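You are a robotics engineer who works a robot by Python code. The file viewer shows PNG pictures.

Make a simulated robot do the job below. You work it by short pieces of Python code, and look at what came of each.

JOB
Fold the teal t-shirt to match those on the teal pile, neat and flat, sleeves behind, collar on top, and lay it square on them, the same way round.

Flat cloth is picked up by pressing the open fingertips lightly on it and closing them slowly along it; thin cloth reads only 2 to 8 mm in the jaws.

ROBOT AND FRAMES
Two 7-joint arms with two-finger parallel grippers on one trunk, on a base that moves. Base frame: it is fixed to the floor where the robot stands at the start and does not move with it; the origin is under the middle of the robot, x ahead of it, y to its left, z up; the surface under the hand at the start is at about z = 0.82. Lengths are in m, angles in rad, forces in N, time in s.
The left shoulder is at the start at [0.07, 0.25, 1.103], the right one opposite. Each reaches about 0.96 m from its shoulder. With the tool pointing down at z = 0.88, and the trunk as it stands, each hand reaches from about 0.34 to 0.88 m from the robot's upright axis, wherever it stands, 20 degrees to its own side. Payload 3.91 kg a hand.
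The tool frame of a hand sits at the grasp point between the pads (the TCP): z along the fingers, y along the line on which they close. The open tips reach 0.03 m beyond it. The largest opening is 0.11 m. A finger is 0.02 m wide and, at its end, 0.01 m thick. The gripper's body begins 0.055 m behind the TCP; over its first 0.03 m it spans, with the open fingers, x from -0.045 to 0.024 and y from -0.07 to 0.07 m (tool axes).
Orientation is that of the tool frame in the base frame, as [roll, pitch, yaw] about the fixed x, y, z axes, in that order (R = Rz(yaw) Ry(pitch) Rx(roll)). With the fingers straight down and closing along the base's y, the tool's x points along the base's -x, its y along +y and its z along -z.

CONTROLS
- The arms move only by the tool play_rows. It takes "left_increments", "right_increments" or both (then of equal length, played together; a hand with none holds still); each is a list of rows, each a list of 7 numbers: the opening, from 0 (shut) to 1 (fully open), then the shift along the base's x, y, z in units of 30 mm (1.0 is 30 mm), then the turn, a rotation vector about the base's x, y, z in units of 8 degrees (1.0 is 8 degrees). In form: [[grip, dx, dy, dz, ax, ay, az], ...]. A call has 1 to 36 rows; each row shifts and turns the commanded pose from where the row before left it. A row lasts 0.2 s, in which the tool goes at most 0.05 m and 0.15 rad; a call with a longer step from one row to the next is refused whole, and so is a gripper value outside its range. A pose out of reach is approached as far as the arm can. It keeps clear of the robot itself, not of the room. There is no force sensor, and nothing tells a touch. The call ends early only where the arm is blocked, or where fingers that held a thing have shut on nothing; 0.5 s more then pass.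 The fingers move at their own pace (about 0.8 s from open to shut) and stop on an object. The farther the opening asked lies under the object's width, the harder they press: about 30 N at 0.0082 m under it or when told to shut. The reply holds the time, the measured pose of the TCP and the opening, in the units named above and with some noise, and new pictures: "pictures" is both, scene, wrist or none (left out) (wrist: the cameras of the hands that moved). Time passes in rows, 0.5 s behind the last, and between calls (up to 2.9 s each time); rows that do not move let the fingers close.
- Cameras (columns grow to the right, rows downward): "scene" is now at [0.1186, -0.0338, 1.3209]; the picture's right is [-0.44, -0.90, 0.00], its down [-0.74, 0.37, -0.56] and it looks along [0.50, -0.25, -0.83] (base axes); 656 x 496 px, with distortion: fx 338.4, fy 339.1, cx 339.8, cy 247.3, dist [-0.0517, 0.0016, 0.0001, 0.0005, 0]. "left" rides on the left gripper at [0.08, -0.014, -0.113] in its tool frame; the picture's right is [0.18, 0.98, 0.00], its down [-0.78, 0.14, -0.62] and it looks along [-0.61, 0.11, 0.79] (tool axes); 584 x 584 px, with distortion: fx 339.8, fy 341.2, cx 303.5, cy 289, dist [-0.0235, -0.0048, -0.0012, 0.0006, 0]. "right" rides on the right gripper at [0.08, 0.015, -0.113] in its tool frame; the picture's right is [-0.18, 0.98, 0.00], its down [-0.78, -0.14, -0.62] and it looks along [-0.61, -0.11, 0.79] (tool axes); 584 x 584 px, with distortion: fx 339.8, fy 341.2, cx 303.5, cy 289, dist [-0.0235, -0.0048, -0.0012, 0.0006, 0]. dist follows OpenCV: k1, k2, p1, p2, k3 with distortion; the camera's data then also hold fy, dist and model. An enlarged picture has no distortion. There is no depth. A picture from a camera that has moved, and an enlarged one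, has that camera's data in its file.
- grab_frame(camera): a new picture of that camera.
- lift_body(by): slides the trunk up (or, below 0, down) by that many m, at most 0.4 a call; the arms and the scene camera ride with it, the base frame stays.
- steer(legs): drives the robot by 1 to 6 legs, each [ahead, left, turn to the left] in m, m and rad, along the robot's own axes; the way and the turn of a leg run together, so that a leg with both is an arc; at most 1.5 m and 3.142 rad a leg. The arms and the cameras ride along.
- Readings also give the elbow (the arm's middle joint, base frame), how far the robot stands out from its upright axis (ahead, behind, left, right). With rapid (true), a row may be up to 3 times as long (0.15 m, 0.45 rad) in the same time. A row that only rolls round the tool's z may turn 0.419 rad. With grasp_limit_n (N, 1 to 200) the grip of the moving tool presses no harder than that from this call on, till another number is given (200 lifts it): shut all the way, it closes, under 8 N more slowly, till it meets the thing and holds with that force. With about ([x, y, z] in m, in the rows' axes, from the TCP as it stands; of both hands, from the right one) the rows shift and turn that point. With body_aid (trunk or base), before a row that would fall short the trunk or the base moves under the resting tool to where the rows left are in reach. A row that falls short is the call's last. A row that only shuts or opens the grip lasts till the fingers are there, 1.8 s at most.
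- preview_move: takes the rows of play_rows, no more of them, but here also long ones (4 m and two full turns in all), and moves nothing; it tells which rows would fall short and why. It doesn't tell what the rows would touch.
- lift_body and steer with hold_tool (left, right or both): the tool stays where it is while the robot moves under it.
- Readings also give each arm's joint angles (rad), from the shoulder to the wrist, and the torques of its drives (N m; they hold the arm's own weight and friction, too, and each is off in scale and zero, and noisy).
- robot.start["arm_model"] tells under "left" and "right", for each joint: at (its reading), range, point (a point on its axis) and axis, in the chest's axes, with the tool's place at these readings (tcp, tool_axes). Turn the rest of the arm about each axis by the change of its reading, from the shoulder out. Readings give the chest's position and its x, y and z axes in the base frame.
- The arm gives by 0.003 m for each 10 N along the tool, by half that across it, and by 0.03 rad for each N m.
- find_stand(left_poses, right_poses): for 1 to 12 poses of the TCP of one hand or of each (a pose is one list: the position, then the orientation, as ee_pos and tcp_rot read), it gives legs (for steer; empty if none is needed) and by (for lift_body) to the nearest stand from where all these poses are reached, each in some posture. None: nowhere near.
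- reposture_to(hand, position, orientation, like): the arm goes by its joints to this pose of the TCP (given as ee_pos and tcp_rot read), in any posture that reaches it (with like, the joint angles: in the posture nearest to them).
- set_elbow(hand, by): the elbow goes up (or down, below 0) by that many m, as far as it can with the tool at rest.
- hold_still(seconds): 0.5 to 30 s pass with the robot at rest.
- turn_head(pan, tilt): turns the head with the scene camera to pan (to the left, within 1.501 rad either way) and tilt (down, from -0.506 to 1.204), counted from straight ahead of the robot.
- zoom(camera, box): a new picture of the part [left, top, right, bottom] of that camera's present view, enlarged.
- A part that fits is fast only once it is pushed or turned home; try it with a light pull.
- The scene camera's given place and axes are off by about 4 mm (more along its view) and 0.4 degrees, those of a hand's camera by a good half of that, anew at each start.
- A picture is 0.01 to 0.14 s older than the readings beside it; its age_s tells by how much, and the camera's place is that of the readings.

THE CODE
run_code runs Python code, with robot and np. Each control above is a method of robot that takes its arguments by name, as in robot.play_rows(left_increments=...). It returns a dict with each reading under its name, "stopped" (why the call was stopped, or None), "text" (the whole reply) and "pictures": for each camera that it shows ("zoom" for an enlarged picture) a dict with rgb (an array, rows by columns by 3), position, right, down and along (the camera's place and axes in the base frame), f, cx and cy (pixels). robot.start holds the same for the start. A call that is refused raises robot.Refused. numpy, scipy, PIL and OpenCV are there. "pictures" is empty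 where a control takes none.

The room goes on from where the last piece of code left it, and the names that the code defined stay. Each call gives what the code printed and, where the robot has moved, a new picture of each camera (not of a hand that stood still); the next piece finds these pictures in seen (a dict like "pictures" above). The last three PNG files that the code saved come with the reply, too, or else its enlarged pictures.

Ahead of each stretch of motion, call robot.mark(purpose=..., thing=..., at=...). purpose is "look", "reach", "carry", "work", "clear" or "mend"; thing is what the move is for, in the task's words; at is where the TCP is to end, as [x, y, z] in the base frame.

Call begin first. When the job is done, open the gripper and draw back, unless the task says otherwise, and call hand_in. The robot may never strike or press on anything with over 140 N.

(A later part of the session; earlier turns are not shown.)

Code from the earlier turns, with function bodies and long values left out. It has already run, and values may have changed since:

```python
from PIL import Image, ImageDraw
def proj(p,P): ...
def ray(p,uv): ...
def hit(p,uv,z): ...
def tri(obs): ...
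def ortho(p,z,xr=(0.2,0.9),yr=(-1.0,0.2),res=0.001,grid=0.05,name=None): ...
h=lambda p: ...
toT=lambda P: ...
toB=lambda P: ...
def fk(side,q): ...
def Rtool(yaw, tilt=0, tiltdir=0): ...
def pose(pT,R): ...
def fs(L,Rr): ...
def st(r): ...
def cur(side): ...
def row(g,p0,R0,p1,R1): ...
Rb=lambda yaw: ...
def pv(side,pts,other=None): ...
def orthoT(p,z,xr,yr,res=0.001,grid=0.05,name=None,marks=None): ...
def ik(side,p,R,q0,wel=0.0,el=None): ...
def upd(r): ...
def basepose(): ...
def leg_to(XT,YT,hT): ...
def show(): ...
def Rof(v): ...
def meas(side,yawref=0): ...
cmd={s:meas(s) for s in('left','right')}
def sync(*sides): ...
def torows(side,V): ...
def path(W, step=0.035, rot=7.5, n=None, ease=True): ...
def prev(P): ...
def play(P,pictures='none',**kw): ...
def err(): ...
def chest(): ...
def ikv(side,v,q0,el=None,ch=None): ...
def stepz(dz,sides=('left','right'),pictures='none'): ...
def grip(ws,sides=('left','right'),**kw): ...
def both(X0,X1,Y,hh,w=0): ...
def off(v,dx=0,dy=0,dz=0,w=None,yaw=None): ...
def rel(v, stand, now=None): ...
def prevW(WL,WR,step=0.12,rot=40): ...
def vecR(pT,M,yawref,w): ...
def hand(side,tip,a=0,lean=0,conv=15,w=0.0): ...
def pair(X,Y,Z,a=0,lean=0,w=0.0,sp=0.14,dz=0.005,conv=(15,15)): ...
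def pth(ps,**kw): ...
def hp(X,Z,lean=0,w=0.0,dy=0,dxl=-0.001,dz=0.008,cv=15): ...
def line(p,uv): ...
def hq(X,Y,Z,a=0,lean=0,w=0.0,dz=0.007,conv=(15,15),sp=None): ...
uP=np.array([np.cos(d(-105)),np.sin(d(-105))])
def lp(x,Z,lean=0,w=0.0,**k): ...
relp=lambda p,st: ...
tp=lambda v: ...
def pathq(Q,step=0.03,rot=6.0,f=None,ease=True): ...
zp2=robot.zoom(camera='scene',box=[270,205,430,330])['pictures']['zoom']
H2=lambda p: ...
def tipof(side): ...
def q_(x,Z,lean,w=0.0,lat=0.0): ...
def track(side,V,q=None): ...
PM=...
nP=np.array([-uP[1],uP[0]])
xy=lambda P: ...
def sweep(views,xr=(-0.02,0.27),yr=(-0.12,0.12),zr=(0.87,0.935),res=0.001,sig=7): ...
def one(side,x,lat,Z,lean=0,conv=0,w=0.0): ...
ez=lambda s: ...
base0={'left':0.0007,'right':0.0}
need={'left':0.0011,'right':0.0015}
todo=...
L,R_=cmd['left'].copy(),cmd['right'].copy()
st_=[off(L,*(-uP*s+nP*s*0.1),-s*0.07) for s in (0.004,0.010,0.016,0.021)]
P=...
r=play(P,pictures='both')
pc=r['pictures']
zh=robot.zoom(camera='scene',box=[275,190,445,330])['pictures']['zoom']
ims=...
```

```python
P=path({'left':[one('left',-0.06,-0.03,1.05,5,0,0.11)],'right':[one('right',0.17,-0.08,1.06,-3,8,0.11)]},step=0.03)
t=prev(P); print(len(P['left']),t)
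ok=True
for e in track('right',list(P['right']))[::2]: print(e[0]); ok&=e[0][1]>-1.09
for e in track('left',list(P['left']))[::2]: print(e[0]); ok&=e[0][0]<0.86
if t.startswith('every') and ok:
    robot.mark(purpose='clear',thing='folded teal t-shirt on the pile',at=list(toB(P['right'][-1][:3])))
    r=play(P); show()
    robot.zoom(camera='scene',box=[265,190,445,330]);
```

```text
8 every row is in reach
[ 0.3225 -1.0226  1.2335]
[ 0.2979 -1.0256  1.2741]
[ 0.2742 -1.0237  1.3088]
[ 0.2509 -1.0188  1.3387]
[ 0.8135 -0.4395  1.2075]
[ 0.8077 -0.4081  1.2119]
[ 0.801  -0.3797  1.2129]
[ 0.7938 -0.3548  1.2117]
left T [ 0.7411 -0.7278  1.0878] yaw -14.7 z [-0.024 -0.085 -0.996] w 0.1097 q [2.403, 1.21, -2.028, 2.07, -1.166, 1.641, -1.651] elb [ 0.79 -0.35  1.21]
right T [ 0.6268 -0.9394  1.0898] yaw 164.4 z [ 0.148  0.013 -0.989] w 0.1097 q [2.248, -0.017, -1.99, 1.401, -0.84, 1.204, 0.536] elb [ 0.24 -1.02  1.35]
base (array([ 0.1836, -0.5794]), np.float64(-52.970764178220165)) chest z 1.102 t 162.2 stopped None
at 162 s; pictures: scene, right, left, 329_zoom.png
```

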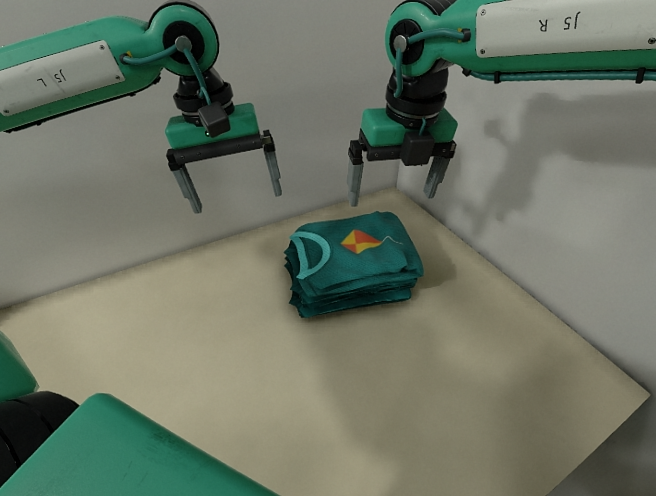

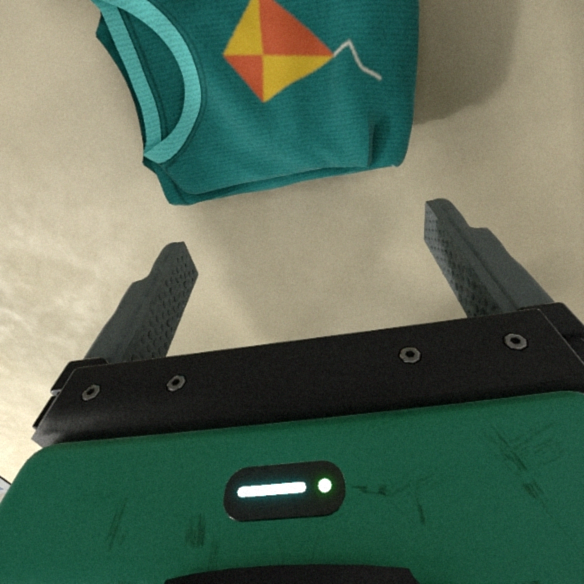

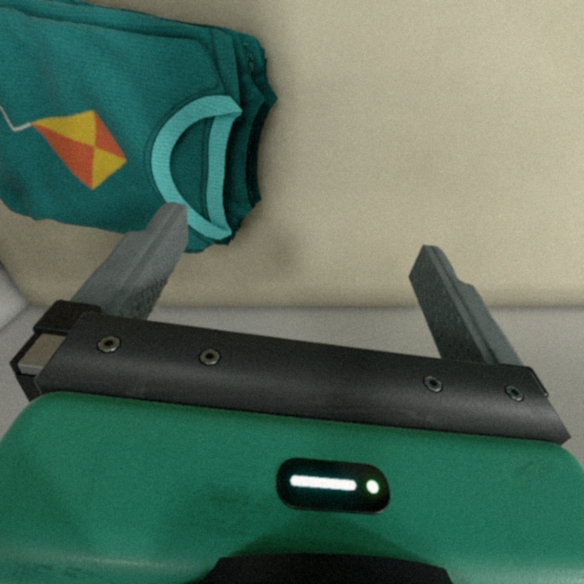

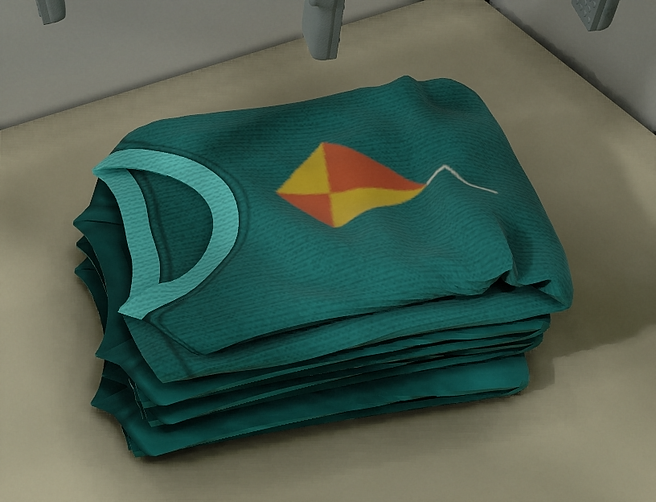

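Request:
hand_in()

```text
Handed in.
```

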